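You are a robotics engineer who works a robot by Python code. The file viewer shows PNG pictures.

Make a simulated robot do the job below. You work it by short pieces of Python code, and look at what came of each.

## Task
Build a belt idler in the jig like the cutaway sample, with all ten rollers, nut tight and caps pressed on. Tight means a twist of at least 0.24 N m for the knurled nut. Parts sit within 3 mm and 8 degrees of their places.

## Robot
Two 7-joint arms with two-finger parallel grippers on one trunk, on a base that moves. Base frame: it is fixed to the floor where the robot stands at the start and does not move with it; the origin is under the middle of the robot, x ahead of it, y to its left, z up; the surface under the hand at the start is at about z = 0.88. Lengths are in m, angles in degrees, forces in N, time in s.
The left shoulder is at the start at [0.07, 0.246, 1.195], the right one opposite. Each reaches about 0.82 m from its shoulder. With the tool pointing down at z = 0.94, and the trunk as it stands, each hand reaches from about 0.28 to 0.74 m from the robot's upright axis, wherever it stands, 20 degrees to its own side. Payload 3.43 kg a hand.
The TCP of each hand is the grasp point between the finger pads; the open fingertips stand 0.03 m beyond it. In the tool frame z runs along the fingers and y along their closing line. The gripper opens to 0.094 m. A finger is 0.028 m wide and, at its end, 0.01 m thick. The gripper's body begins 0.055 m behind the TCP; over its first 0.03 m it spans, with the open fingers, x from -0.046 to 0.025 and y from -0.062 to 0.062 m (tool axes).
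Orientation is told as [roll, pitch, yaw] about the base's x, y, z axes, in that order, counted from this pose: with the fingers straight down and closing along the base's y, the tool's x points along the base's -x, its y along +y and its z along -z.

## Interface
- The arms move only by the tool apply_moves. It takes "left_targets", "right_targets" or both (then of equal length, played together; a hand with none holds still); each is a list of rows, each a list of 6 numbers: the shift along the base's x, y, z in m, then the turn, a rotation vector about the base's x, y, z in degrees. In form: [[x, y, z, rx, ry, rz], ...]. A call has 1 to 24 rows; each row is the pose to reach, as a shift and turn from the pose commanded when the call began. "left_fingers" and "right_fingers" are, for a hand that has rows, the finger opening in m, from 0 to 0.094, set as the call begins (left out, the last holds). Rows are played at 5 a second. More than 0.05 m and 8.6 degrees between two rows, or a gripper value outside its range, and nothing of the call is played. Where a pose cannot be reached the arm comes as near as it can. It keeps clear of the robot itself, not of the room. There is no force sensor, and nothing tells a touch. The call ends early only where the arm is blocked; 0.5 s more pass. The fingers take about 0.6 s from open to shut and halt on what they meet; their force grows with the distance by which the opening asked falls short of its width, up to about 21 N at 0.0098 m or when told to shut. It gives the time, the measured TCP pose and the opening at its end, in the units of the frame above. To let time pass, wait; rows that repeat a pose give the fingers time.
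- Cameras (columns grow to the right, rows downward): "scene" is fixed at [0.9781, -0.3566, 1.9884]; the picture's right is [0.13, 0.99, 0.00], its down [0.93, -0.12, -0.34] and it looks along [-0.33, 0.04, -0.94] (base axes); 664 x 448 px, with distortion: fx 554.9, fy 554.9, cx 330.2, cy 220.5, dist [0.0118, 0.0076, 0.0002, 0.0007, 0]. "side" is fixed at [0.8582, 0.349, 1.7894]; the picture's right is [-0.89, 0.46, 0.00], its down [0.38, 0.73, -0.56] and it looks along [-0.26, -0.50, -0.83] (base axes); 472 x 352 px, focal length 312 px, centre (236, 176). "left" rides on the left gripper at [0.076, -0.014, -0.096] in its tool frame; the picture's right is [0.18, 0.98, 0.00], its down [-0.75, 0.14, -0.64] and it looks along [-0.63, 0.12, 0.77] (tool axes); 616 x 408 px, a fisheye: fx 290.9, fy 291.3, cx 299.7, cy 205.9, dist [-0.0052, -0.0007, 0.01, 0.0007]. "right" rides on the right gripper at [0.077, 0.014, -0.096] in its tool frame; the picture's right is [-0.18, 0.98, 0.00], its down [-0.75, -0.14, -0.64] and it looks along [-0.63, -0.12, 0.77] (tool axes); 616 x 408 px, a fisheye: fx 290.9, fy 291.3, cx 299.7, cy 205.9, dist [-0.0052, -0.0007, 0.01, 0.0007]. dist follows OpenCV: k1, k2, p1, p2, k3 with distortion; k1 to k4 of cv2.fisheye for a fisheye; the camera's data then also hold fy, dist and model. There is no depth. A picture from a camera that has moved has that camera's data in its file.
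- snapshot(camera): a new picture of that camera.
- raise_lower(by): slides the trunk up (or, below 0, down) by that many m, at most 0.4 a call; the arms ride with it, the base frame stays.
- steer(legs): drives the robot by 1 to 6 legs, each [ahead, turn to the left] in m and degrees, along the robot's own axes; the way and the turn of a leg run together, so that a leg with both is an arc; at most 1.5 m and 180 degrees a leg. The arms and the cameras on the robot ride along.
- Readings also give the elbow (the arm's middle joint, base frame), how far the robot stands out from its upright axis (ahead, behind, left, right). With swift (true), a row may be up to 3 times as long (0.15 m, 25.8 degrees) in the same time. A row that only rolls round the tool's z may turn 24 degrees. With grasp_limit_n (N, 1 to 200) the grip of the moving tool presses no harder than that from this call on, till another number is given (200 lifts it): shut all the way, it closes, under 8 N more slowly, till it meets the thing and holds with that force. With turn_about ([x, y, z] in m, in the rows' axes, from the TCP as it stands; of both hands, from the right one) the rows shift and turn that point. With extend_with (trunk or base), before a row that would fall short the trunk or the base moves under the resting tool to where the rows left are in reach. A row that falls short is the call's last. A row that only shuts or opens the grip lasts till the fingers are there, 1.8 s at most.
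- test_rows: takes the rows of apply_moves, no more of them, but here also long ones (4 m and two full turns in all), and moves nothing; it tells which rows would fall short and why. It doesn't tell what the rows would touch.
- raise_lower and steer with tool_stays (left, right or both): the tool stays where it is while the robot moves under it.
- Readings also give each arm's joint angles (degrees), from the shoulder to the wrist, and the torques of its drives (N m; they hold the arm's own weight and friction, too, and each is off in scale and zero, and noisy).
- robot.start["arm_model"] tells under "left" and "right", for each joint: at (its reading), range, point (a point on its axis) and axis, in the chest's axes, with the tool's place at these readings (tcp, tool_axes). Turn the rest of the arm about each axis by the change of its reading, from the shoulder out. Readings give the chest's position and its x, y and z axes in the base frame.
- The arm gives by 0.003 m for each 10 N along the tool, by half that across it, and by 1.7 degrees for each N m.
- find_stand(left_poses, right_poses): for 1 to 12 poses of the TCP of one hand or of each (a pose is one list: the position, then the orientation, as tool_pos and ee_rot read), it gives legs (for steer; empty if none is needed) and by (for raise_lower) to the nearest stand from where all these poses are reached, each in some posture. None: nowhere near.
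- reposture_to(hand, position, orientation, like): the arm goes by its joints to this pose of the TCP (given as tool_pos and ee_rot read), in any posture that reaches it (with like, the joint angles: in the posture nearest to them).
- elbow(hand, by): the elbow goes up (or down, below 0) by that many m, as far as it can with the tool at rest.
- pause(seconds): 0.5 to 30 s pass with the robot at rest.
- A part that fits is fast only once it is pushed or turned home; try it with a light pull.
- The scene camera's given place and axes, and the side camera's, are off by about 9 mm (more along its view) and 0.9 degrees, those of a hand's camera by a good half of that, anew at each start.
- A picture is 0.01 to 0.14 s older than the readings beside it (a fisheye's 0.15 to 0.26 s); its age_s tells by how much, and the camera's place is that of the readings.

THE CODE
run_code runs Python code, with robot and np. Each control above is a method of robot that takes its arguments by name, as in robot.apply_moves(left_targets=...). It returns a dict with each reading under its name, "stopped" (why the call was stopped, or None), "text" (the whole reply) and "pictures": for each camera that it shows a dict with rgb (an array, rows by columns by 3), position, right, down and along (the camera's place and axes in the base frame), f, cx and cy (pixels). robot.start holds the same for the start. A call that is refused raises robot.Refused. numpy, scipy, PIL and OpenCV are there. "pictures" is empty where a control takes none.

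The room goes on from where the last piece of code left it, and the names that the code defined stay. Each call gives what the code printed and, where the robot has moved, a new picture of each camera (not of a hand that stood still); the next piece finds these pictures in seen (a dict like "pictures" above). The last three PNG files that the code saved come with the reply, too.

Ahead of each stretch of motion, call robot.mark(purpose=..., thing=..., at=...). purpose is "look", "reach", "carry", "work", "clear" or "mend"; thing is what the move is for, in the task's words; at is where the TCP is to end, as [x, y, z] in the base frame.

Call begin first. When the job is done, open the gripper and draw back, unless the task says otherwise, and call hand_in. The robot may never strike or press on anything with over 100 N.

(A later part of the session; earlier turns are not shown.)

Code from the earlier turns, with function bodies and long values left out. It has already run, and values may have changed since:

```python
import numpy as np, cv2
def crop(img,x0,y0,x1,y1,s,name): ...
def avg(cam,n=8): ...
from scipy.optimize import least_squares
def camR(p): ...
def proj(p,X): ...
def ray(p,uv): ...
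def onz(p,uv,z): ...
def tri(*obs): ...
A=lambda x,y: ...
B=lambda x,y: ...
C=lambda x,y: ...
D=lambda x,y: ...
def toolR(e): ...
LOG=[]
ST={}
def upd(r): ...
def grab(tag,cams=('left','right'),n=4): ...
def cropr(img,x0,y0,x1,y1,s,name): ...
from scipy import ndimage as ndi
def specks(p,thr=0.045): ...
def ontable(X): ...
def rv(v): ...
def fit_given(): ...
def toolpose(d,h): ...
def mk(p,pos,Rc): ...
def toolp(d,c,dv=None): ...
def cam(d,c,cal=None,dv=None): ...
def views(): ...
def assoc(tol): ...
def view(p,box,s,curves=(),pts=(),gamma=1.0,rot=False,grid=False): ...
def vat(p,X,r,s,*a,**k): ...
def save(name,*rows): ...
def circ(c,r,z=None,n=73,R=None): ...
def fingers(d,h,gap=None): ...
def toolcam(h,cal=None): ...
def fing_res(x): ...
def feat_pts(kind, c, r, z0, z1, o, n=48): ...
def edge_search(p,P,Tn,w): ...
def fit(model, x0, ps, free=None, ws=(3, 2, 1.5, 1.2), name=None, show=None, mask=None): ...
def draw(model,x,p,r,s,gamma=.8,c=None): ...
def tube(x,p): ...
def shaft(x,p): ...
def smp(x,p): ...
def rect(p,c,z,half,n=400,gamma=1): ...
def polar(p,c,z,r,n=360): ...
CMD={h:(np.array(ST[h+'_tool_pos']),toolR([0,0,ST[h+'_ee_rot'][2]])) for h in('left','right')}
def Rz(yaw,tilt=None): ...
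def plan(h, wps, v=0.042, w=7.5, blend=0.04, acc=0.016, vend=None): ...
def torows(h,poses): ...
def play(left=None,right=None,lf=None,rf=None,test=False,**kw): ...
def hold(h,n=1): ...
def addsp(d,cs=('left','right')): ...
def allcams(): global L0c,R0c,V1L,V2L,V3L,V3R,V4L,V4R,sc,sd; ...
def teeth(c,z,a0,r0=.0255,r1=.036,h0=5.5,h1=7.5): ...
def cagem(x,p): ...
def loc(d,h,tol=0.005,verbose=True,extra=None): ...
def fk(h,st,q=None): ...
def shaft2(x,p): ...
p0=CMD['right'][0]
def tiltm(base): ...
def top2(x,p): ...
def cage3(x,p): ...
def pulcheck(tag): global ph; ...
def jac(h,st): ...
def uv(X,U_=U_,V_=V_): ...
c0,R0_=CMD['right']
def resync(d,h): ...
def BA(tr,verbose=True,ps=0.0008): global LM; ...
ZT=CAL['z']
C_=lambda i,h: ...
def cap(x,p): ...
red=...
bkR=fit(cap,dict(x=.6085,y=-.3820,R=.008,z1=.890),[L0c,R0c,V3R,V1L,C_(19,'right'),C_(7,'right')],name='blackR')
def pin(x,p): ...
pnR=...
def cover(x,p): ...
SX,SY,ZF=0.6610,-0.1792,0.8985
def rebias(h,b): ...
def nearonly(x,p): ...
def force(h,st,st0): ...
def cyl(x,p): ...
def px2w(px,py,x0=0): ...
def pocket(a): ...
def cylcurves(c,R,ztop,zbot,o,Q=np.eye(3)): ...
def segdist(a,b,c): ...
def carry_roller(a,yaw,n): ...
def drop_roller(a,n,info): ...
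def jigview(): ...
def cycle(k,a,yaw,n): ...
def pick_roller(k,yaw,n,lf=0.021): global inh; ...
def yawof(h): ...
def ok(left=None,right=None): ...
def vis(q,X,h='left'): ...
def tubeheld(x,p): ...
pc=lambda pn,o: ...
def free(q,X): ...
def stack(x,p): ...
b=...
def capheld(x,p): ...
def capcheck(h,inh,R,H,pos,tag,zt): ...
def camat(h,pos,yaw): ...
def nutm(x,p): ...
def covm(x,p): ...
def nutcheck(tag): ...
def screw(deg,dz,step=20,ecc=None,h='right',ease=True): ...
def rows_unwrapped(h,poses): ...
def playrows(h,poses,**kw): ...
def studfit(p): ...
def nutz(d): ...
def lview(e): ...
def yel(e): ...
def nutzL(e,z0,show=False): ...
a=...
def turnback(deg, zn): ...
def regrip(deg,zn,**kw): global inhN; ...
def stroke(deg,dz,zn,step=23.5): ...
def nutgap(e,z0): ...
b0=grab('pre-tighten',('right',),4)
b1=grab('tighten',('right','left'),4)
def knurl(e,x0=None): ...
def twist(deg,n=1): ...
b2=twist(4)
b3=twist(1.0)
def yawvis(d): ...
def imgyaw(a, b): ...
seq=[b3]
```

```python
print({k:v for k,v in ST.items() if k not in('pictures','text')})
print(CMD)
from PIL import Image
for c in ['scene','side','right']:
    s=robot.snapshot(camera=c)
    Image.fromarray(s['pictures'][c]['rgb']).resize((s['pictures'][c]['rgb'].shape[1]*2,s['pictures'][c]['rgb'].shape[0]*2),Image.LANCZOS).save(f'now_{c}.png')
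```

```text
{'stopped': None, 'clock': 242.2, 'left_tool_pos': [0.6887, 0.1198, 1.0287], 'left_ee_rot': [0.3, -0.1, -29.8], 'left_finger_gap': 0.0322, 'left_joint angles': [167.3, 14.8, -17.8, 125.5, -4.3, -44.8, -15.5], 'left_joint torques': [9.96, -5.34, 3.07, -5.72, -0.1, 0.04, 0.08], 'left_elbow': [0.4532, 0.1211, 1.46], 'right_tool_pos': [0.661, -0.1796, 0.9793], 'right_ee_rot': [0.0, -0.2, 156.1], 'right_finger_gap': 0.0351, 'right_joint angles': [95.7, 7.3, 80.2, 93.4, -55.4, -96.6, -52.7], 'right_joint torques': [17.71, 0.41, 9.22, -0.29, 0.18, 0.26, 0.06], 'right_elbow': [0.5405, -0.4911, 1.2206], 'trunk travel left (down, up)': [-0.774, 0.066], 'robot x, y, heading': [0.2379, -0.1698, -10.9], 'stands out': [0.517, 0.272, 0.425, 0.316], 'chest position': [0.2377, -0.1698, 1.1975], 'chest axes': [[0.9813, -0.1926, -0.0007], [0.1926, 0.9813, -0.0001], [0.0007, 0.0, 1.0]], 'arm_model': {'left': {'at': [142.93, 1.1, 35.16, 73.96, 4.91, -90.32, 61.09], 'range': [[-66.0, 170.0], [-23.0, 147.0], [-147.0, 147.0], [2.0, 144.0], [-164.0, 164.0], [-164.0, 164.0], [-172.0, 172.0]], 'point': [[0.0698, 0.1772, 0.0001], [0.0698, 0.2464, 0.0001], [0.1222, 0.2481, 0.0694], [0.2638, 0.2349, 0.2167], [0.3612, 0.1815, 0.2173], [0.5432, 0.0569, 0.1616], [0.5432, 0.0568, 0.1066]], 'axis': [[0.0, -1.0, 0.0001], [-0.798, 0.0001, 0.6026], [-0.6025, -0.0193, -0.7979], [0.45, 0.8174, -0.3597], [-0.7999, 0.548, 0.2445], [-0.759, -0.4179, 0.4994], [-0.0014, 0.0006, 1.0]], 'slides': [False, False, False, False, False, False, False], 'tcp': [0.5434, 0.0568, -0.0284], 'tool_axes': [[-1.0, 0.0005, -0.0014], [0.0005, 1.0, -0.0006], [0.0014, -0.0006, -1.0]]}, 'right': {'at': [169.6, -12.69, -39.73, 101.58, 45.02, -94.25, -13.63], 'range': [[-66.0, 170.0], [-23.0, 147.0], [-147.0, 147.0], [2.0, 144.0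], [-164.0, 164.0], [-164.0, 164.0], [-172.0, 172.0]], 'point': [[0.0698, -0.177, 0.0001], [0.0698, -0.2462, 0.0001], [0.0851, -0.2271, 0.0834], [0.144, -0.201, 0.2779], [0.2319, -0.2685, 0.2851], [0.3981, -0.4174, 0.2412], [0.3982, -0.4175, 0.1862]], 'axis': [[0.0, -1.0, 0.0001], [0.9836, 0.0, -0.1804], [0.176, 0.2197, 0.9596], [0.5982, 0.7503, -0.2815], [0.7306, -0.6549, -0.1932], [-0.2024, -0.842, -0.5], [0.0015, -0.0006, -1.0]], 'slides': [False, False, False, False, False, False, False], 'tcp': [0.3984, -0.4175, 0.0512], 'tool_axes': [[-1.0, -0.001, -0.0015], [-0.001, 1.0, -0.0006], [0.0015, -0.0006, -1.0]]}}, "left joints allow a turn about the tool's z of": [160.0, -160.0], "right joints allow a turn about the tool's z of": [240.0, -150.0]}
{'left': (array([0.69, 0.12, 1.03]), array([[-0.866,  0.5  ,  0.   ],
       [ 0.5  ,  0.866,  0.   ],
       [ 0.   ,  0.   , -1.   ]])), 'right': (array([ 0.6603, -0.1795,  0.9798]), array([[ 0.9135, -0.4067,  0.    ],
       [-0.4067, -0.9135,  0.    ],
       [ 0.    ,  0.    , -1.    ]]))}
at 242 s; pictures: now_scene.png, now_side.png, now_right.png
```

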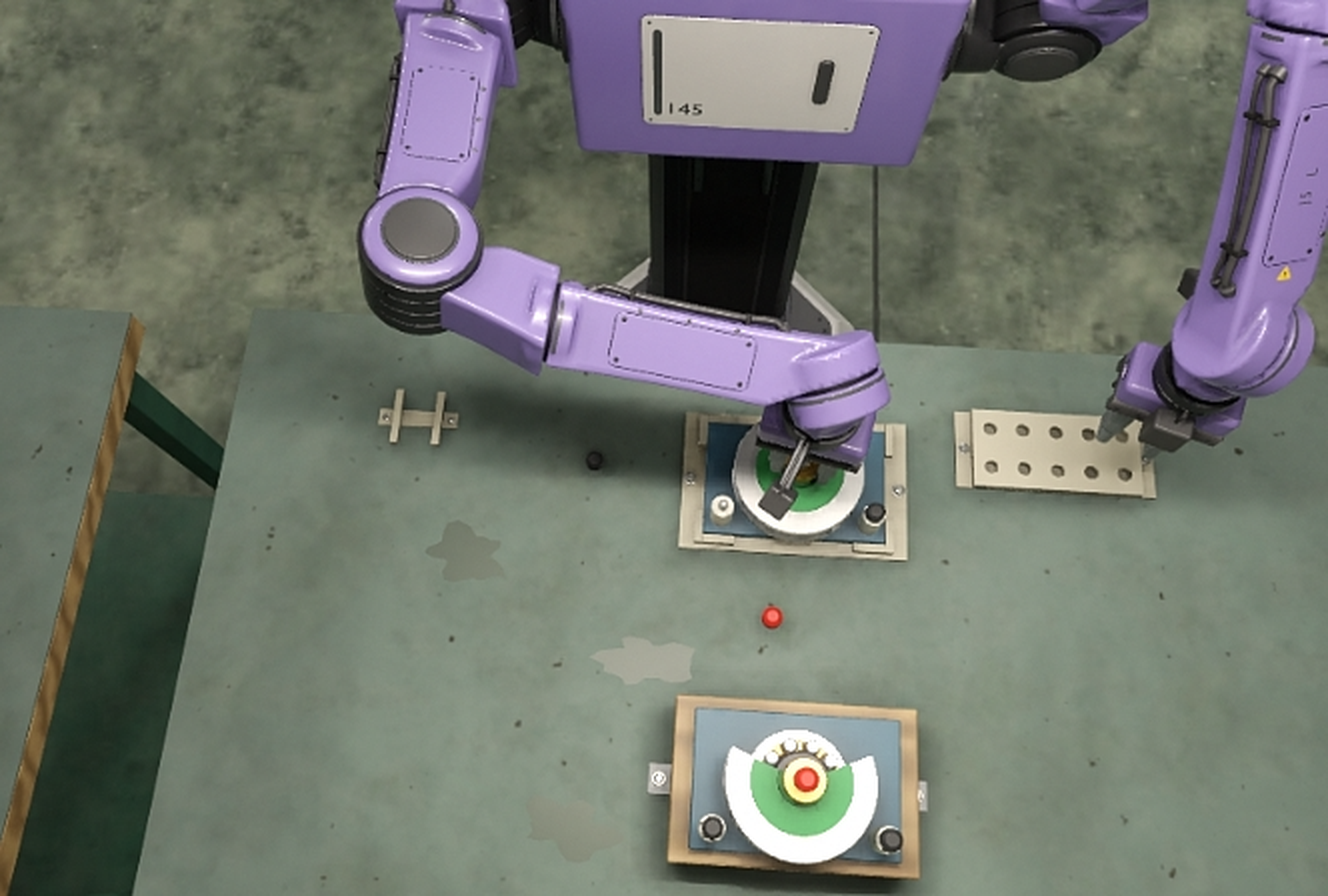

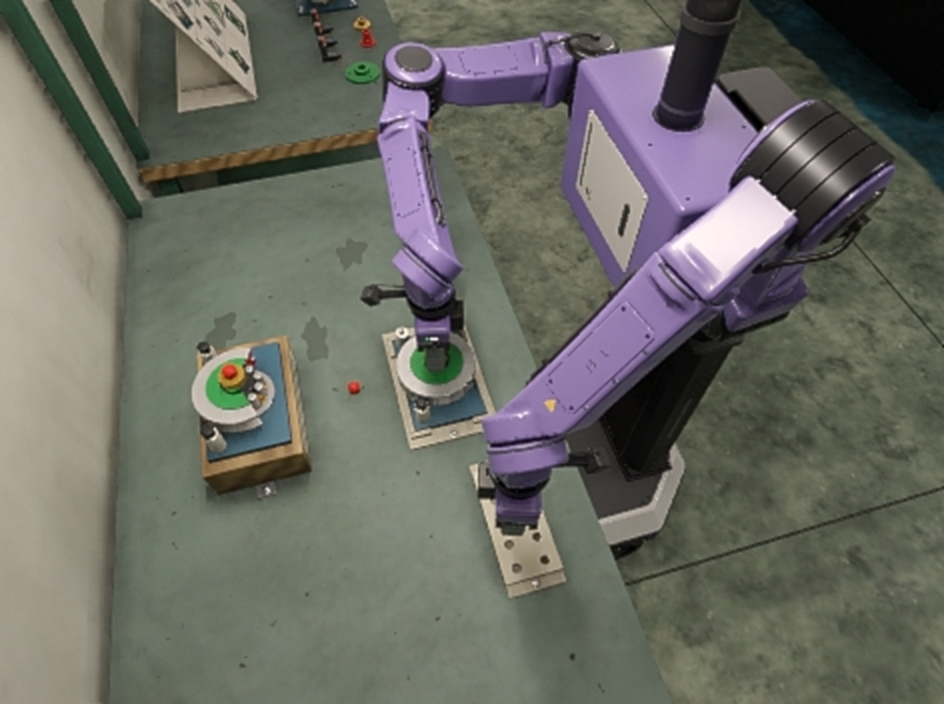

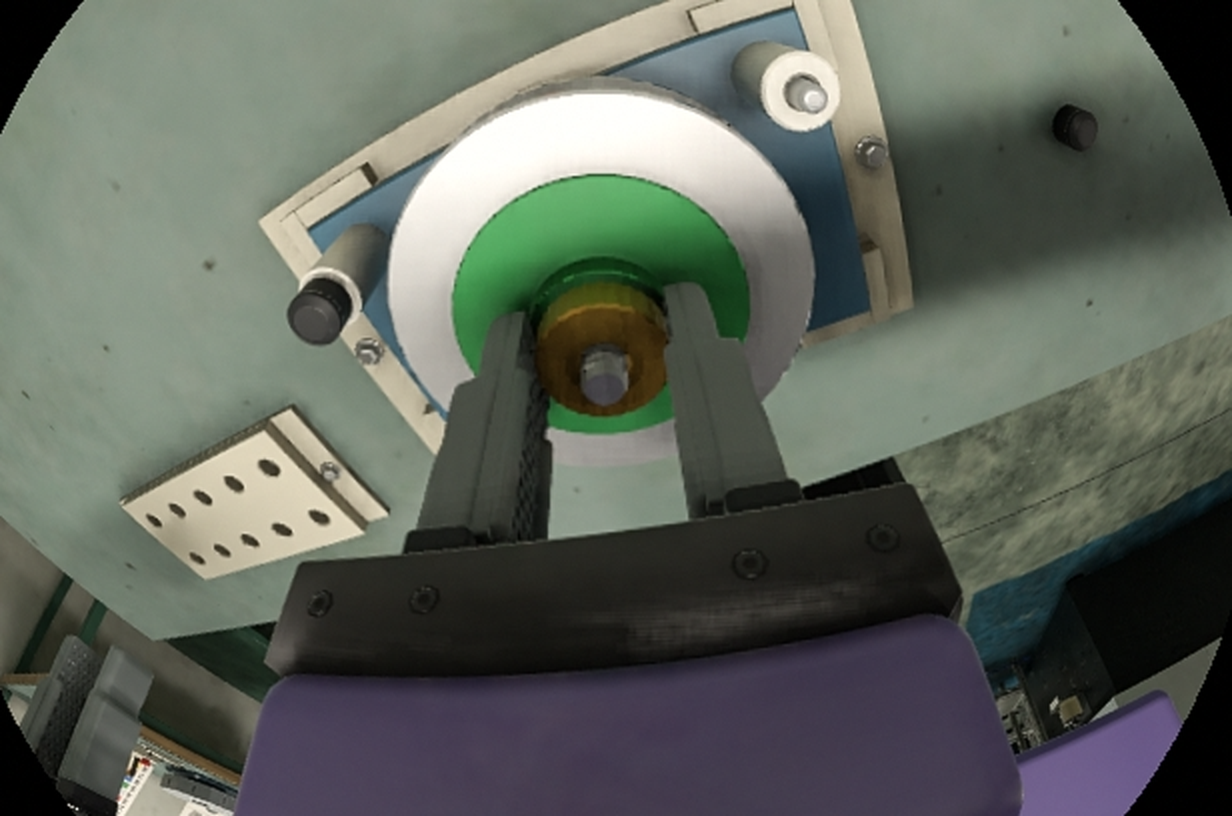

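```python
for d in LOG[-10:]:
    s=d['st']; print(d['tag'],s['clock'],s['right_joint torques'][6],s['right_ee_rot'],s['right_tool_pos'],s['right_finger_gap'])
def tq(n=12):
    T=[]; 
    for i in range(n):
        r=robot.snapshot(camera='side'); T.append(r['right_joint torques'])
    r=dict(r); r['right_joint torques']=list(np.mean(T,0)); print('tq',np.round(np.mean(T,0),3),'sd',np.round(np.std(T,0),3),'clock',r['clock'],r['right_tool_pos']); return r
sA=tq(); eA=grab('before lean',('right',),6)
p0,R0_=CMD['right']; pN0=p0.copy()
robot.mark(purpose='work',thing='knurled nut',at=[float(v) for v in p0+[0,0,-.002]])
r=playrows('right',[(p0+[0,0,-.004],R0_),(p0+[0,0,-.008],R0_)])
sB=tq(); eB=grab('lean',('right',),6)
print('force',force('right',sB,sA))
a=eA['right']['rgb']; b=eB['right']['rgb']
def shift(a,b,box):
    x0,y0,x1,y1=box; A=cv2.cvtColor(a,cv2.COLOR_RGB2GRAY).astype(np.float32); B=cv2.cvtColor(b,cv2.COLOR_RGB2GRAY).astype(np.float32)
    W=np.eye(2,3,dtype=np.float32); W[:,2]=[x0,y0]
    cc,W=cv2.findTransformECC(A[y0:y1,x0:x1],B,W,cv2.MOTION_TRANSLATION,(3,100,1e-5),None,3); return np.round(W[:,2]-[x0,y0],2),round(cc,3)
print('nut',shift(a,b,(278,135,325,205)),'finger',shift(a,b,(335,135,375,200)))
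Image.fromarray(np.hstack([cv2.resize(i[110:230,230:380],None,fx=5,fy=5,interpolation=cv2.INTER_CUBIC) for i in(a,b)])).save('lean.png')
```

```text
nut 1356 229.1 0.02 [0.1, 0.0, -71.9] [0.6609, -0.1783, 0.9791] 0.0354
turned back 233.9 -0.1 [0.0, -0.3, -90.0] [0.66, -0.1787, 0.9808] 0.0476
nut 1441 236.7 0.21 [0.0, -0.2, -174.6] [0.6601, -0.179, 0.9803] 0.0356
nut seated? 237.2 0.08 [0.0, -0.2, -174.7] [0.6601, -0.179, 0.9803] 0.0356
pre-tighten 237.6 0.16 [0.0, -0.3, -174.8] [0.6601, -0.179, 0.9803] 0.0352
tighten 238.8 0.18 [0.0, -0.2, 161.1] [0.6608, -0.1795, 0.9793] 0.0354
twist 240.0 0.18 [0.0, -0.1, 157.2] [0.661, -0.1796, 0.9793] 0.0351
twist 241.2 0.17 [0.0, -0.2, 156.2] [0.661, -0.1796, 0.9793] 0.0351
rest 241.7 0.18 [0.0, -0.2, 156.1] [0.661, -0.1796, 0.9793] 0.0351
rest 242.2 0.06 [0.0, -0.2, 156.1] [0.661, -0.1796, 0.9793] 0.0351
Traceback (most recent call last):
  File "code96", line 8, in <module>
    sA=tq(); eA=grab('before lean',('right',),6)
  File "code96", line 6, in tq
    r=robot.snapshot(camera='side'); T.append(r['right_joint torques'])
                                              ~^^^^^^^^^^^^^^^^^^^^^^^
KeyError: 'right_joint torques'
at 242 s; pictures: none, as the robot has not moved
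```

```python
sA=dict(ST); eA=grab('before lean',('right',),6)
p0,R0_=CMD['right']; pN0=p0.copy()
robot.mark(purpose='work',thing='knurled nut',at=[float(v) for v in p0+[0,0,-.002]])
r=playrows('right',[(p0+[0,0,-.004],R0_),(p0+[0,0,-.008],R0_)])
sB=dict(ST); eB=grab('lean',('right',),6)
print('force',force('right',sB,sA), sA['right_joint torques'],sB['right_joint torques'])
a=eA['right']['rgb']; b=eB['right']['rgb']
def shift(a,b,box):
    x0,y0,x1,y1=box; A=cv2.cvtColor(a,cv2.COLOR_RGB2GRAY).astype(np.float32); B=cv2.cvtColor(b,cv2.COLOR_RGB2GRAY).astype(np.float32)
    W=np.eye(2,3,dtype=np.float32); W[:,2]=[x0,y0]
    cc,W=cv2.findTransformECC(A[y0:y1,x0:x1],B,W,cv2.MOTION_TRANSLATION,(3,100,1e-5),None,3); return np.round(W[:,2]-[x0,y0],2),round(cc,3)
Image.fromarray(np.hstack([cv2.resize(i[110:230,230:380],None,fx=5,fy=5,interpolation=cv2.INTER_CUBIC) for i in(a,b)])).save('lean.png')
print('nut',shift(a,b,(278,135,325,205)),'finger',shift(a,b,(335,135,375,200)))
```

```text
right n 2 pos [0.6608, -0.1796, 0.9791] err [ 0.5 -0.1  7.3] rot [-0.2, 0.1, 155.9] cmd yaw 156.0 gap 0.0352 t 243.0 [95.7, 7.2, 80.0, 93.3, -55.8, -96.2, -52.8] ["right joints allow a turn about the tool's z of: [240.0, -130.0]"]
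force [ 0.7942 -1.147  17.8327] [17.71, 0.41, 9.22, -0.29, 0.18, 0.26, 0.06] [11.0, -0.66, 3.31, 0.6, 0.59, 0.35, 0.01]
nut (array([ 0.02, -0.03]), 0.996) finger (array([-0.09,  0.08]), 0.997)
at 243 s; pictures: scene, side, lean.png
```

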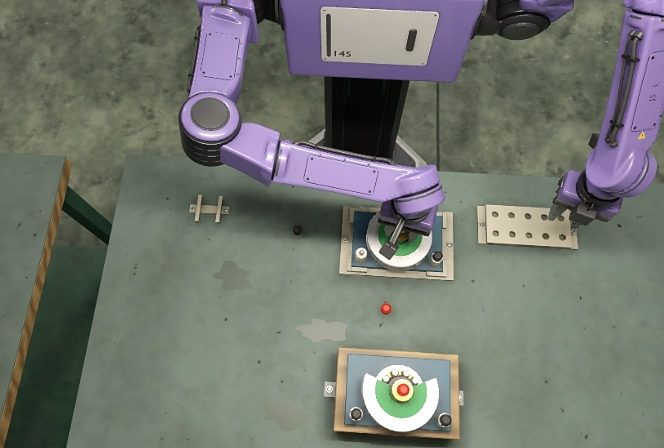

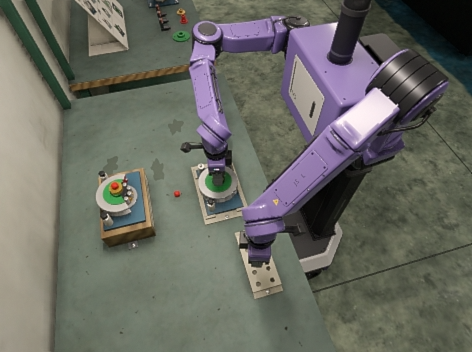

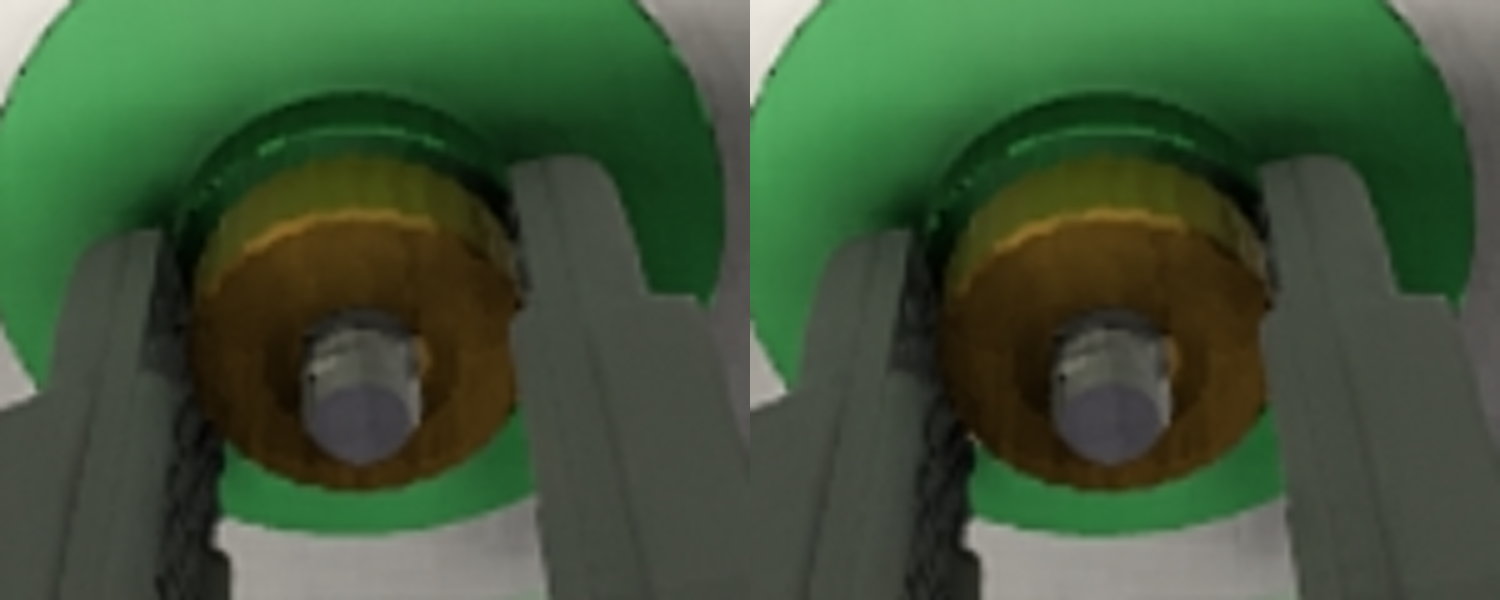

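```python
c0,F0,im0=knurl(eB)
p0,R0_=CMD['right']
ps=[(pN0,R0_)]+[(pN0+np.array([0.0003,0,0])*(i+1)/6,Rz(156-8*(i+1))) for i in range(6)]
print(np.round(Rz(156)-R0_,3).max())
rr=robot.test_rows(right_targets=rows_unwrapped('right',ps)); assert 'every row' in rr['text'],rr['text']
robot.mark(purpose='work',thing='knurled nut',at=[float(v) for v in pN0])
r=playrows('right',ps); print(r['right_joint torques'])
eC=grab('last twist',('right','left'),6)
c1,F1,im1=knurl(eC)
k=np.argmax(np.abs(F0)); print('teeth',20+k,20+np.argmax(np.abs(F1)),np.round(np.abs(F0[k]),3),np.round(np.abs(F1[k]),3))
for n in range(max(20,18+k),23+k): print(n,'phase shift deg',round(np.degrees(np.angle(F1[n-20]/F0[n-20]))/n,2),'period',round(360/n,2))
print('nut z',nutzL(eC,0.9435))
Image.fromarray(np.vstack([im0,im1])).save('kn.png')
```

```text
0.0
right n 7 pos [0.6607, -0.1793, 0.9794] err [ 0.1  0.2 -0.4] rot [0.0, -0.3, 108.4] cmd yaw 108.0 gap 0.0352 t 245.0 [103.5, 5.8, 73.3, 93.7, -51.0, -88.1, -9.6] ["right joints allow a turn about the tool's z of: [190.0, -180.0]"]
[17.21, 2.82, 8.51, -2.89, 0.17, -0.36, 0.22]
teeth 30 31 1.757 1.744
28 phase shift deg -3.33 period 12.86
29 phase shift deg -3.4 period 12.41
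30 phase shift deg -3.43 period 12.0
31 phase shift deg -3.37 period 11.61
32 phase shift deg -3.24 period 11.25
nut z 0.9443152186793745
at 245 s; pictures: scene, right, side, kn.png
```

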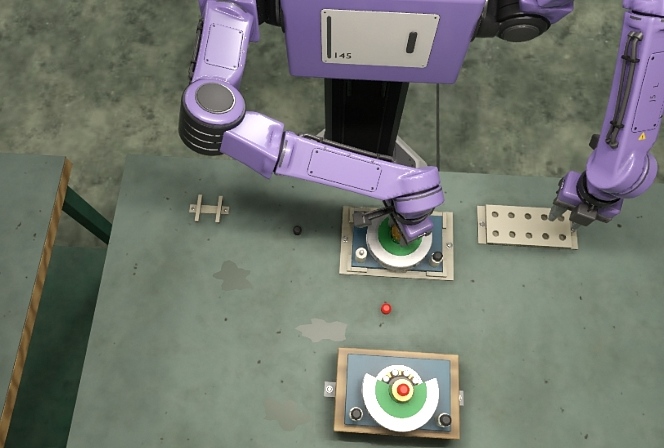

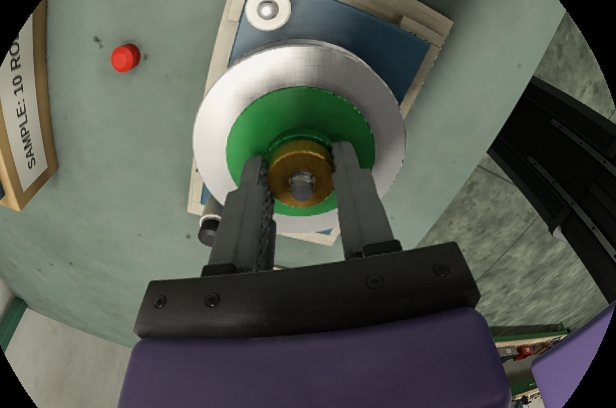

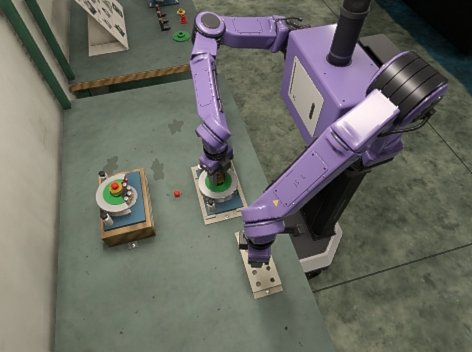

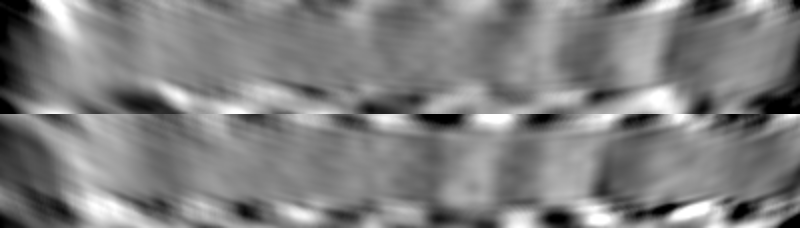

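```python
eD=grab('last twist avg',('right','left'),16)
def topface(e,z=0.0238,Rr=0.021,n=420):
    p=mk(e['right'],*(lambda q:(q['position'],camR(q).T))(toolcam('right')))
    def m(x,p):
        a=np.radians(np.r_[np.linspace(-50,50,30)]); b=np.radians(np.r_[np.linspace(135,225,30)])
        f=lambda a,z:(np.c_[x['x']+.0181*np.cos(a),x['y']+.0181*np.sin(a),np.full(len(a),z)],np.c_[-np.sin(a),np.cos(a),0*a])
        return [f(a,x['z']),f(b,x['z']-.011)]
    c=fit(m,dict(x=-.001,y=0,z=.035),[p],['x','y'],ws=(4,3,2,1.5))
    yaw=e['st']['right_ee_rot'][2]; R=Rz(yaw)
    g=np.linspace(-Rr,Rr,n); Y,X=np.meshgrid(g,g)   # rows: +x, cols: +y (as the scene camera)
    W=np.c_[X.ravel(),Y.ravel(),0*X.ravel()]@R+[c['x'],c['y'],z]
    q=proj(p,W).astype(np.float32).reshape(n,n,2)
    im=cv2.remap(p['rgb'].astype(np.float32),q[...,0],q[...,1],cv2.INTER_CUBIC)
    gl=np.log(im[...,:2].mean(2)+5); hp=gl-ndi.gaussian_filter(gl,14)
    return np.clip((im/255).clip(0)**.6*255,0,255).astype(np.uint8),np.clip(128+hp*1500,0,255).astype(np.uint8)[...,None].repeat(3,2),c
es=[d for d in LOG if d['tag'] in('nut 1441','tighten','lean','last twist avg') and 'right' in d]
print([(d['tag'],d['st']['right_ee_rot'][2]) for d in es])
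o=[topface(d) for d in es]
Image.fromarray(np.vstack([np.hstack([i[0] for i in o]),np.hstack([i[1] for i in o])])).save('top.png')
```

```text
[('nut 1441', -174.6), ('tighten', 161.1), ('lean', 155.9), ('last twist avg', 108.4)]
at 245 s; pictures: top.png
```

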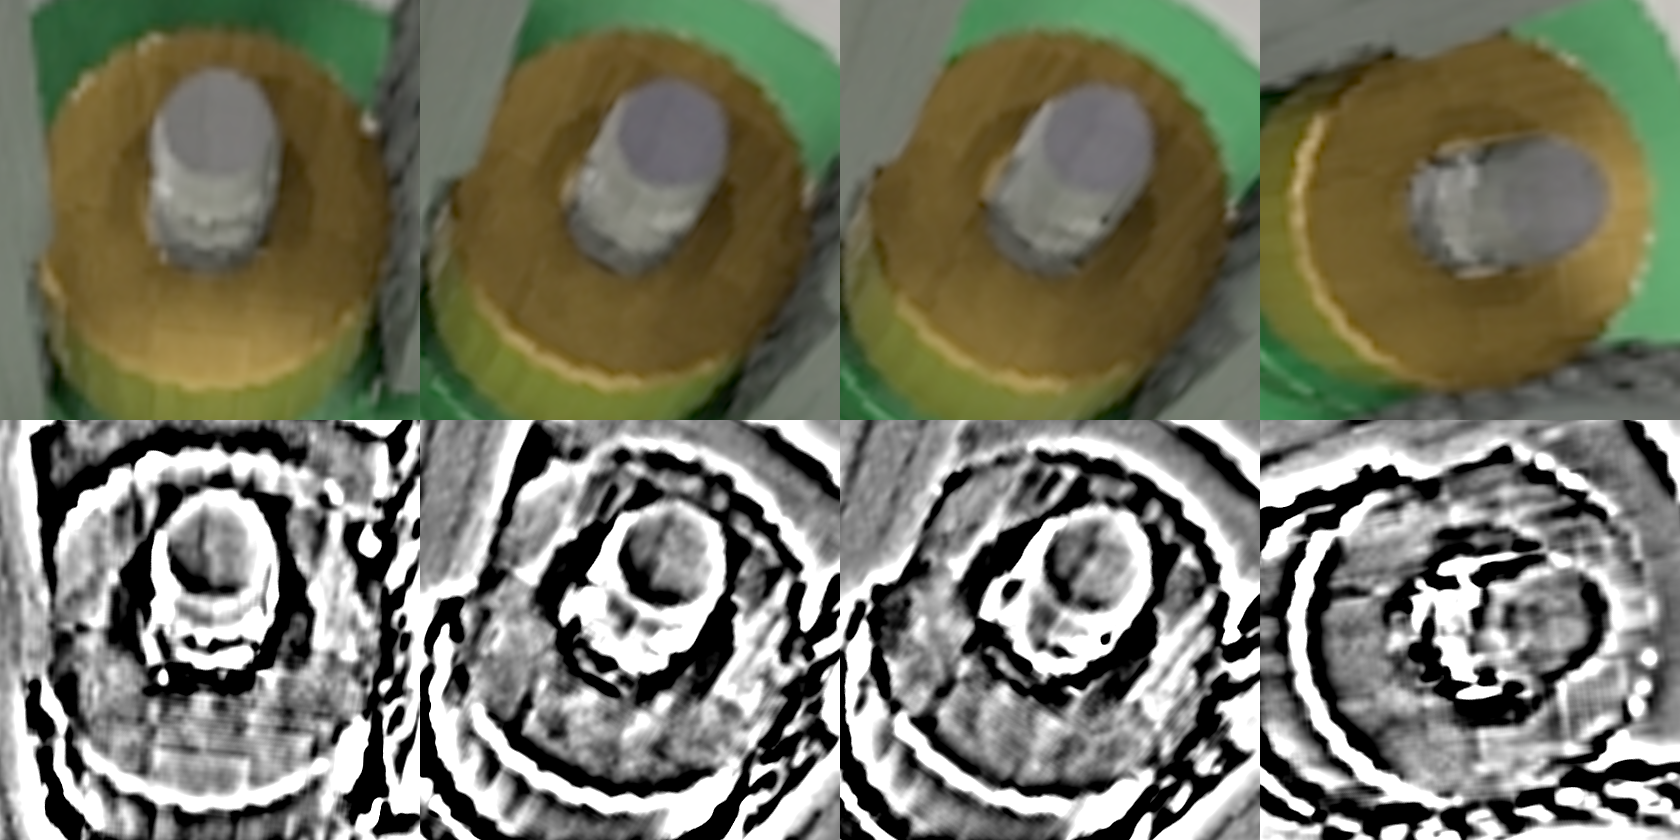

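```python
def unroll(e):
    p=mk(e['right'],*(lambda q:(q['position'],camR(q).T))(toolcam('right')))
    def m(x,p):
        a=np.radians(np.r_[np.linspace(-50,50,30)]); b=np.radians(np.r_[np.linspace(135,225,30)])
        f=lambda a,z:(np.c_[x['x']+.0181*np.cos(a),x['y']+.0181*np.sin(a),np.full(len(a),z)],np.c_[-np.sin(a),np.cos(a),0*a])
        return [f(a,x['z']),f(b,x['z']-.011)]
    c=fit(m,dict(x=-.001,y=0,z=.035),[p],['x','y'],ws=(4,3,2,1.5))
    a=np.radians(np.arange(-70,70,.25)); zz=c['z']-np.linspace(-.002,.016,73)
    A_,Z_=np.meshgrid(a,zz); q=proj(p,np.c_[c['x']+.018*np.cos(A_.ravel()),c['y']+.018*np.sin(A_.ravel()),Z_.ravel()]).astype(np.float32).reshape(*A_.shape,2)
    im=cv2.remap(p['rgb'].astype(np.float32),q[...,0],q[...,1],cv2.INTER_CUBIC); g=np.log(im[...,:2].mean(2)+5)
    hp=g-ndi.gaussian_filter1d(g,20,axis=1)
    return a,hp,c
es=[d for d in LOG[-16:] if 'right' in d and d['st']['right_finger_gap']<.04 and d['st']['clock']>225]
rows_=[];ph=[]
for d in es:
    a,hp,c=unroll(d); yaw=d['st']['right_ee_rot'][2]%360
    s=hp[14:44].mean(0)*np.clip((np.radians(58)-abs(a))/np.radians(20),0,1)
    ns=np.arange(20,40,.25); F=np.array([(s*np.exp(-1j*n*a)).sum() for n in ns]); nb=ns[np.argmax(abs(F))]
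    # bench-frame phase for candidate tooth counts (tool angle a = yaw - world angle + const)
    out={n:round(float((np.degrees(-np.angle((s*np.exp(-1j*n*a)).sum()))/n-yaw)%(360/n)),1) for n in(26,28,29,30,32)}
    print(d['tag'],d['st']['clock'],round(yaw,1),'x,y',round(c['x']*1e3,2),round(c['y']*1e3,2),'peak n',nb,round(abs(F).max(),2),out)
    rows_.append(cv2.resize(np.clip(128+hp*1100,0,255).astype(np.uint8),None,fx=2.5,fy=1.4))
Image.fromarray(np.vstack(rows_)).save('kn.png')
```

```text
nut 1356 229.1 288.1 x,y -1.86 -0.46 peak n 23.75 4.45 {26: 0.6, 28: 10.3, 29: 0.6, 30: 3.5, 32: 9.6}
nut 1441 236.7 185.4 x,y -1.88 -0.28 peak n 24.75 5.92 {26: 13.1, 28: 2.9, 29: 10.0, 30: 3.9, 32: 4.2}
nut seated? 237.2 185.3 x,y -1.85 -0.33 peak n 25.0 4.51 {26: 13.3, 28: 4.0, 29: 10.8, 30: 4.7, 32: 5.1}
pre-tighten 237.6 185.2 x,y -1.9 -0.27 peak n 24.75 5.51 {26: 13.3, 28: 3.2, 29: 10.1, 30: 4.1, 32: 4.2}
tighten 238.8 161.1 x,y -1.34 -0.38 peak n 29.5 4.96 {26: 13.4, 28: 3.9, 29: 11.4, 30: 6.2, 32: 8.2}
twist 240.0 157.2 x,y -1.6 -0.43 peak n 24.75 4.22 {26: 12.5, 28: 4.4, 29: 12.0, 30: 6.5, 32: 7.5}
twist 241.2 156.2 x,y -1.63 -0.44 peak n 24.75 4.58 {26: 12.4, 28: 4.6, 29: 12.3, 30: 6.8, 32: 7.8}
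rest 241.7 156.1 x,y -1.63 -0.39 peak n 24.75 4.17 {26: 12.4, 28: 4.8, 29: 0.0, 30: 6.9, 32: 7.7}
rest 242.2 156.1 x,y -1.63 -0.46 peak n 29.75 3.98 {26: 12.8, 28: 4.2, 29: 11.8, 30: 6.4, 32: 7.6}
before lean 242.2 156.1 x,y -1.63 -0.46 peak n 29.75 4.11 {26: 12.9, 28: 4.1, 29: 11.8, 30: 6.4, 32: 7.6}
lean 243.0 155.9 x,y -1.67 -0.42 peak n 29.75 3.32 {26: 12.9, 28: 4.5, 29: 11.9, 30: 6.3, 32: 7.2}
last twist 245.0 108.4 x,y -0.82 -0.4 peak n 24.5 3.78 {26: 9.4, 28: 4.4, 29: 0.9, 30: 9.3, 32: 2.0}
last twist avg 245.0 108.4 x,y -0.83 -0.4 peak n 24.5 3.85 {26: 9.4, 28: 4.4, 29: 0.9, 30: 9.4, 32: 2.2}
at 245 s; pictures: kn.png
```

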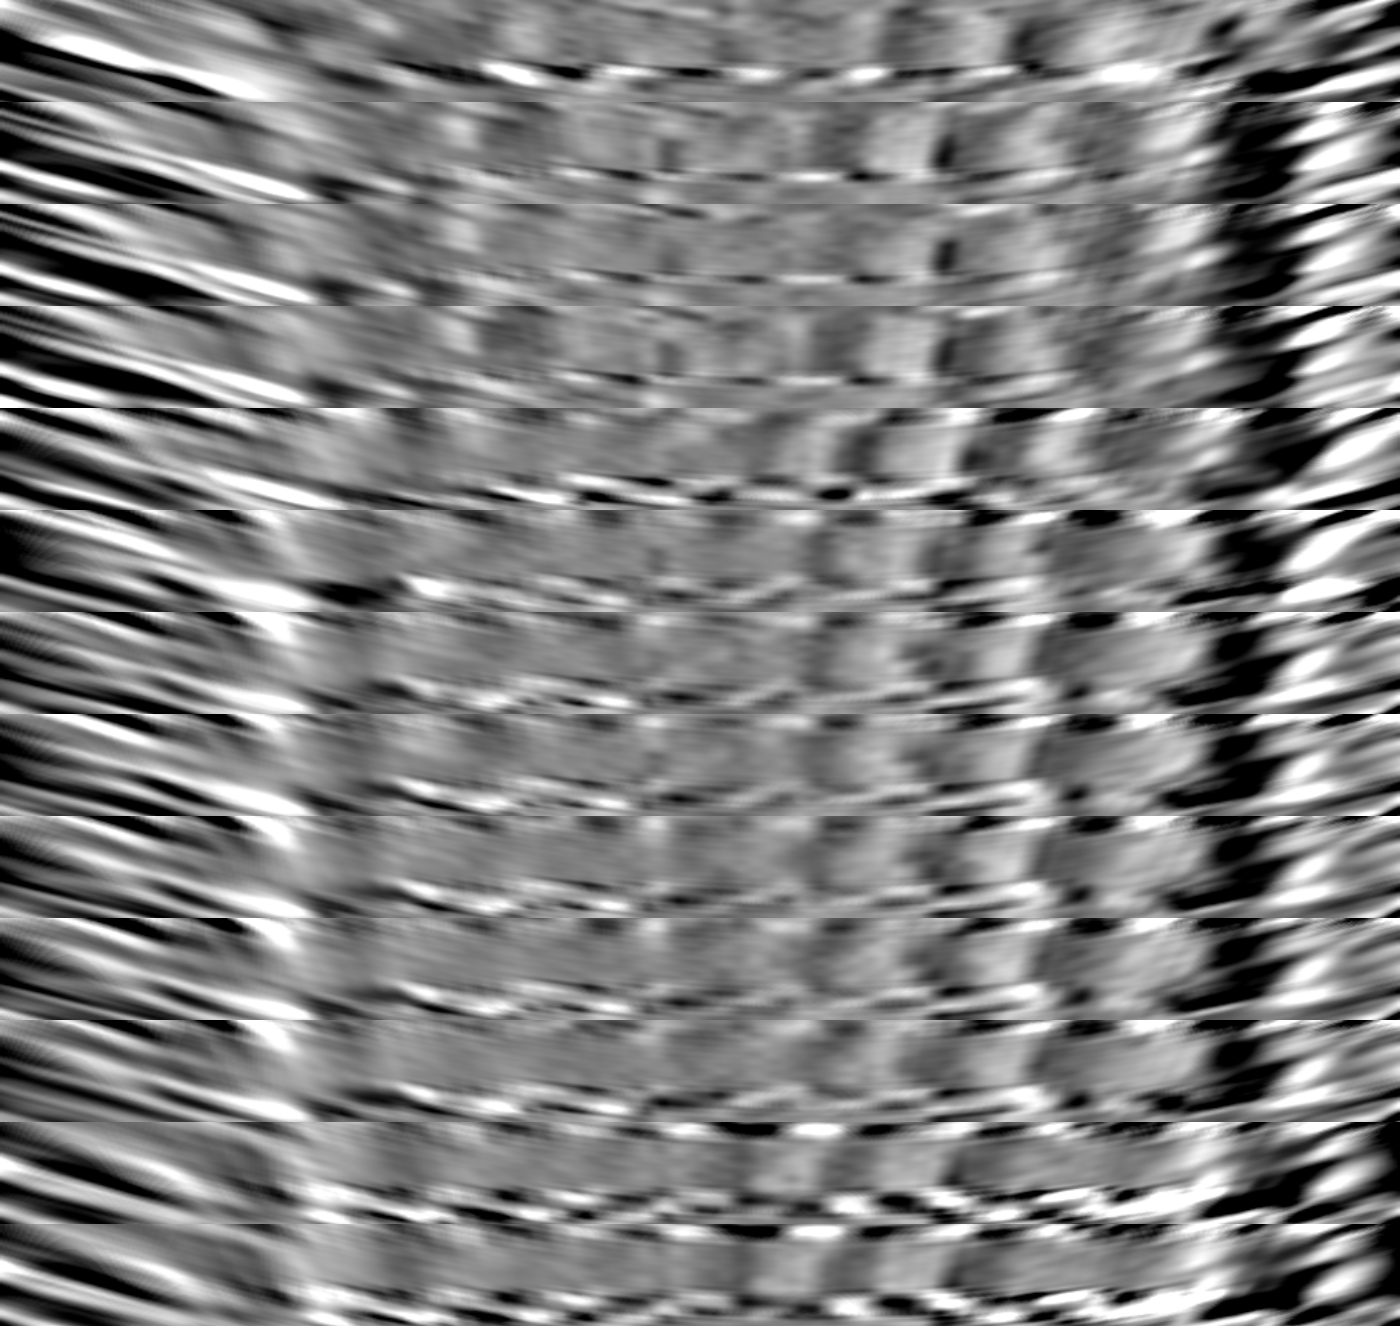

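```python
print(red,bkR,pnR)
t,Rt=loc(eD,'right'); p=cam(eD,'right')
f_=fit(cap,dict(red),[p],['x','y'],name='red')
save('a.png',[vat(p,[red['x'],red['y'],ZT+.008],30,8,[(circ([f_['x'],f_['y'],ZT+f_.get('H',.015)],f_['R']),1),(circ([f_['x'],f_['y'],ZT],f_['R']),0)]),vat(p,[red['x'],red['y'],ZT+.008],30,8,[])])
p0=CMD['right'][0]
ps=hold('right',2)+plan('right',[(np.r_[p0[:2],1.022],None),([f_['x'],f_['y'],1.015],None),([f_['x'],f_['y'],0.940],None)],blend=.02)
for q in ps: print(np.round(q[0],4))
print(robot.test_rows(right_targets=rows_unwrapped('right',ps))['text'])
```

```text
{'x': np.float64(0.7952646636411088), 'y': np.float64(-0.22528935514478465), 'R': np.float64(0.009667240146793573), 'z1': np.float64(0.8909548816690197)} {'x': np.float64(0.6083359841906658), 'y': np.float64(-0.3818586388509745), 'R': np.float64(0.008836010942247877), 'z1': np.float64(0.8895134331031733)} {'x': np.float64(0.6877245987110392), 'y': np.float64(-0.2602745595449093), 'R': np.float64(0.003788145222891553), 'z0': np.float64(0.8929507604638564), 'z1': np.float64(0.9407709724351822)}
right specks 8 dv [-0.4 -0.2 -0.4] [ 0.   -0.03  0.25] pos [ 0.6603 -0.1799  0.9792] vs cmd [-0.3 -0.4 -0.6] res 0.22
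red {'x': 0.7948, 'y': -0.2253, 'R': 0.0097, 'z1': 0.891} res 0.18
[ 0.6606 -0.1795  0.9798]
[ 0.6606 -0.1795  0.9798]
[ 0.6606 -0.1795  0.9961]
[ 0.6676 -0.1819  1.0189]
[ 0.7025 -0.1938  1.0198]
[ 0.7401 -0.2066  1.0179]
[ 0.7776 -0.2194  1.0158]
[ 0.7947 -0.2253  0.9969]
[ 0.7948 -0.2253  0.9693]
[ 0.7948 -0.2253  0.9504]
[ 0.7948 -0.2253  0.94  ]
every row is in reach
at 245 s; pictures: scene, side, a.png
```

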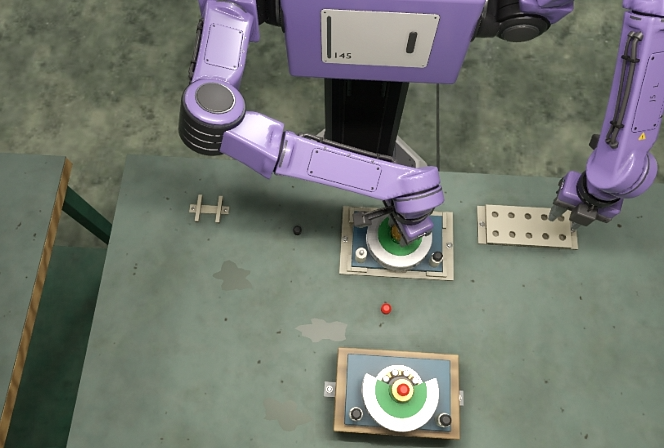

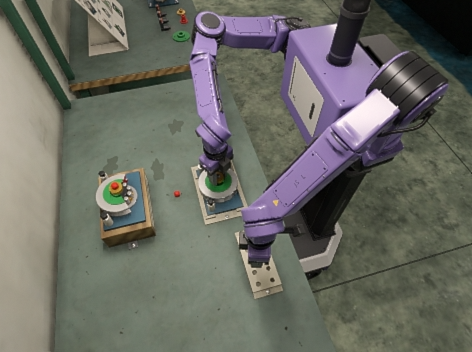

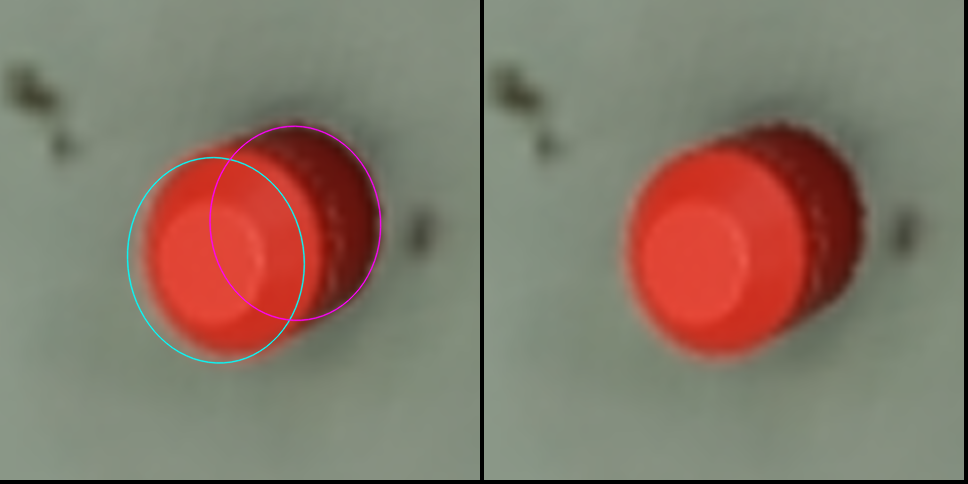

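```python
red.update(x=f_['x'],y=f_['y'])
robot.mark(purpose='clear',thing='knurled nut',at=[float(v) for v in p0])
r=play(right=hold('right'),rf=0.047); assert r['right_finger_gap']>.044
robot.mark(purpose='reach',thing='red cap',at=[float(red['x']),float(red['y']),0.9115])
r=play(right=ps[2:])
d=grab('over red',('right','left'),6); t,Rt=loc(d,'right'); p=cam(d,'right')
f_=fit(cap,dict(red),[p],['x','y'],name='red')
print('in tool frame',Rt.T@(np.array([f_['x'],f_['y'],ZT])-t))
save('a.png',[vat(p,[red['x'],red['y'],ZT+.008],50,6,[(circ([f_['x'],f_['y'],ZT+.011],f_['R']),1),(circ([f_['x'],f_['y'],ZT],f_['R']),0)]),vat(cam(d,'left'),[SX,SY,.95],50,6,[])])
```

```text
right n 1 pos [0.6602, -0.1795, 0.9796] err [-0.4  0.  -0.2] rot [0.0, -0.3, 107.9] gap 0.047 t 246.2
right n 9 pos [0.794, -0.2246, 0.9399] err [-0.8  0.7 -0.1] rot [0.1, -0.3, 107.8] gap 0.047 t 248.4
right specks 5 dv [ 0.9 -1.2  0.8] [-0.    0.01 -0.03] pos [ 0.7949 -0.2259  0.9409] vs cmd [ 0.2 -0.6  0.9] res 0.24
red {'x': 0.7952, 'y': -0.2252, 'R': 0.0097, 'z1': 0.891} res 0.29
in tool frame [-0.0003 -0.0007  0.0649]
at 248 s; pictures: scene, right, side, a.png
```

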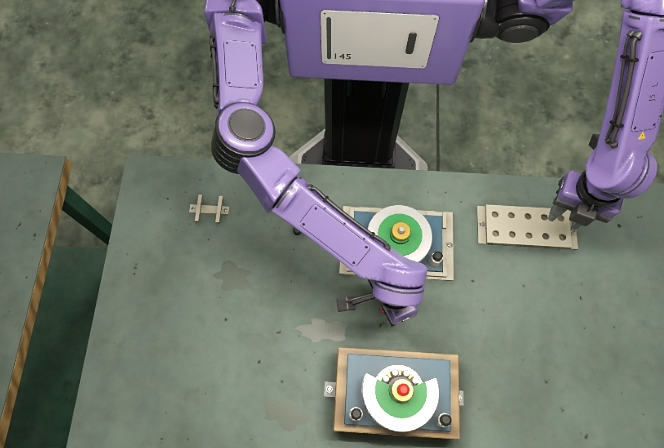

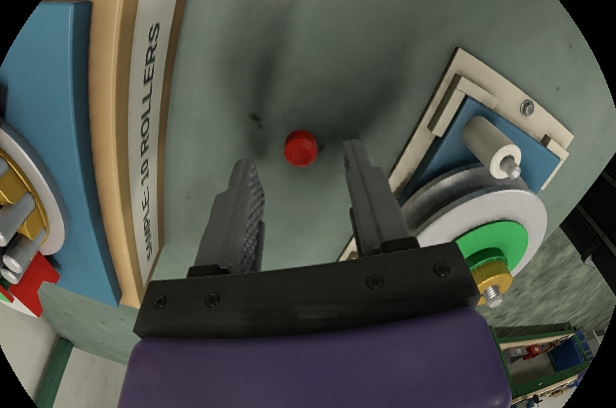

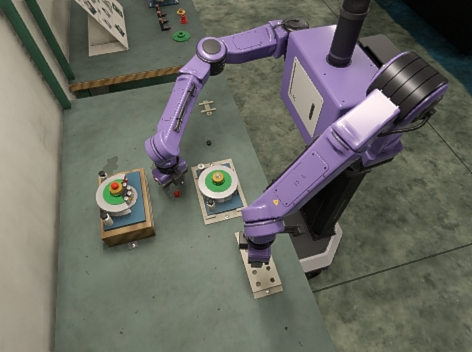

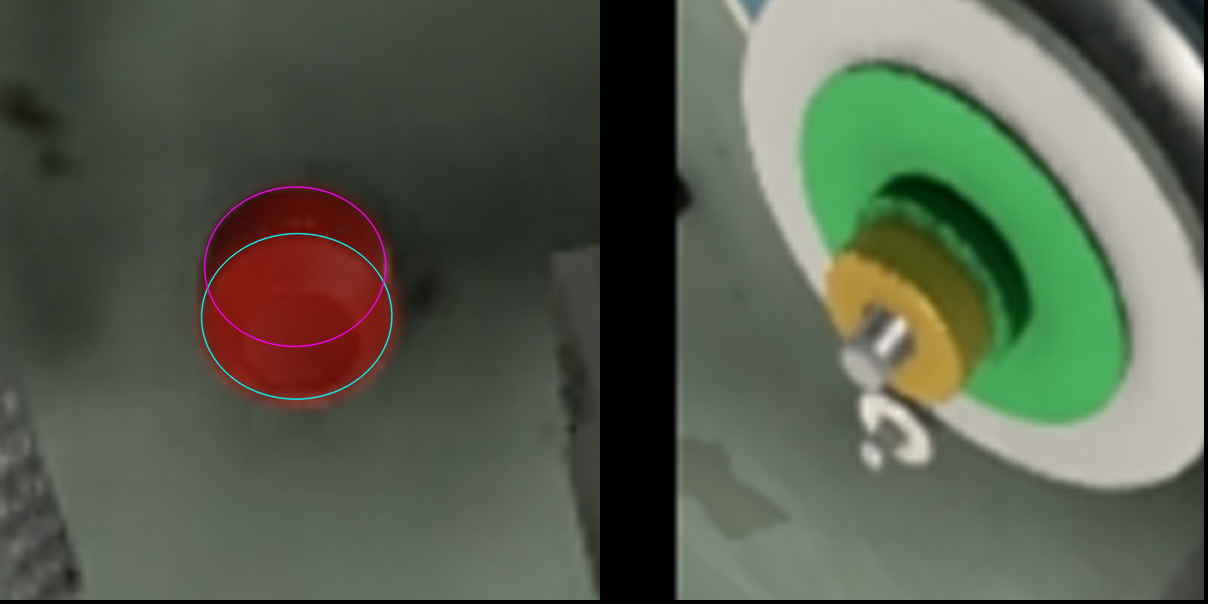

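```python
dOverRed=d
p0=CMD['right'][0]; g=np.array([p0[0]+.0003,p0[1]+.0005,0.9115])
r=play(right=plan('right',[(g,None)]),rf=0.032)
r=play(right=hold('right'),rf=0.0); print(r['right_finger_gap'])
d=grab('red gripped',('right',),6); t,Rt=loc(d,'right'); p=cam(d,'right')
f_=fit(capheld,dict(x=red['x'],y=red['y'],z0=ZT,R=red['R'],H=.015),[p],['x','y'],ws=(2,1.5,1),name='held')
inhR=Rt.T@(np.array([f_['x'],f_['y'],ZT])-t); print('in hand',inhR)
save('a.png',[vat(p,[red['x'],red['y'],ZT+.008],42,6,[(circ([f_['x'],f_['y'],ZT+.011],f_['R']),1),(circ([f_['x'],f_['y'],ZT],f_['R']),0)],gamma=.6),vat(p,[red['x'],red['y'],ZT+.008],42,6,[],gamma=.6)])
```

```text
right n 3 pos [0.7945, -0.2231, 0.9122] err [-0.6  1.7  0.7] rot [0.1, -0.3, 107.8] gap 0.0322 t 249.6
right n 1 pos [0.7947, -0.223, 0.9119] err [-0.4  1.8  0.4] rot [0.1, -0.3, 107.8] gap 0.0193 t 250.1
0.0193
right specks 2 dv [ 0.4 -0.8 -0.7] [-0.    0.01 -0.01] pos [ 0.7956 -0.2252  0.9107] vs cmd [ 0.6 -0.5 -0.8] res 0.1
held {'x': 0.7957, 'y': -0.225, 'z0': 0.8759, 'R': 0.0097, 'H': 0.015} res 0.24
in hand [-0.0001 -0.0002  0.0347]
at 250 s; pictures: scene, right, side, a.png
```

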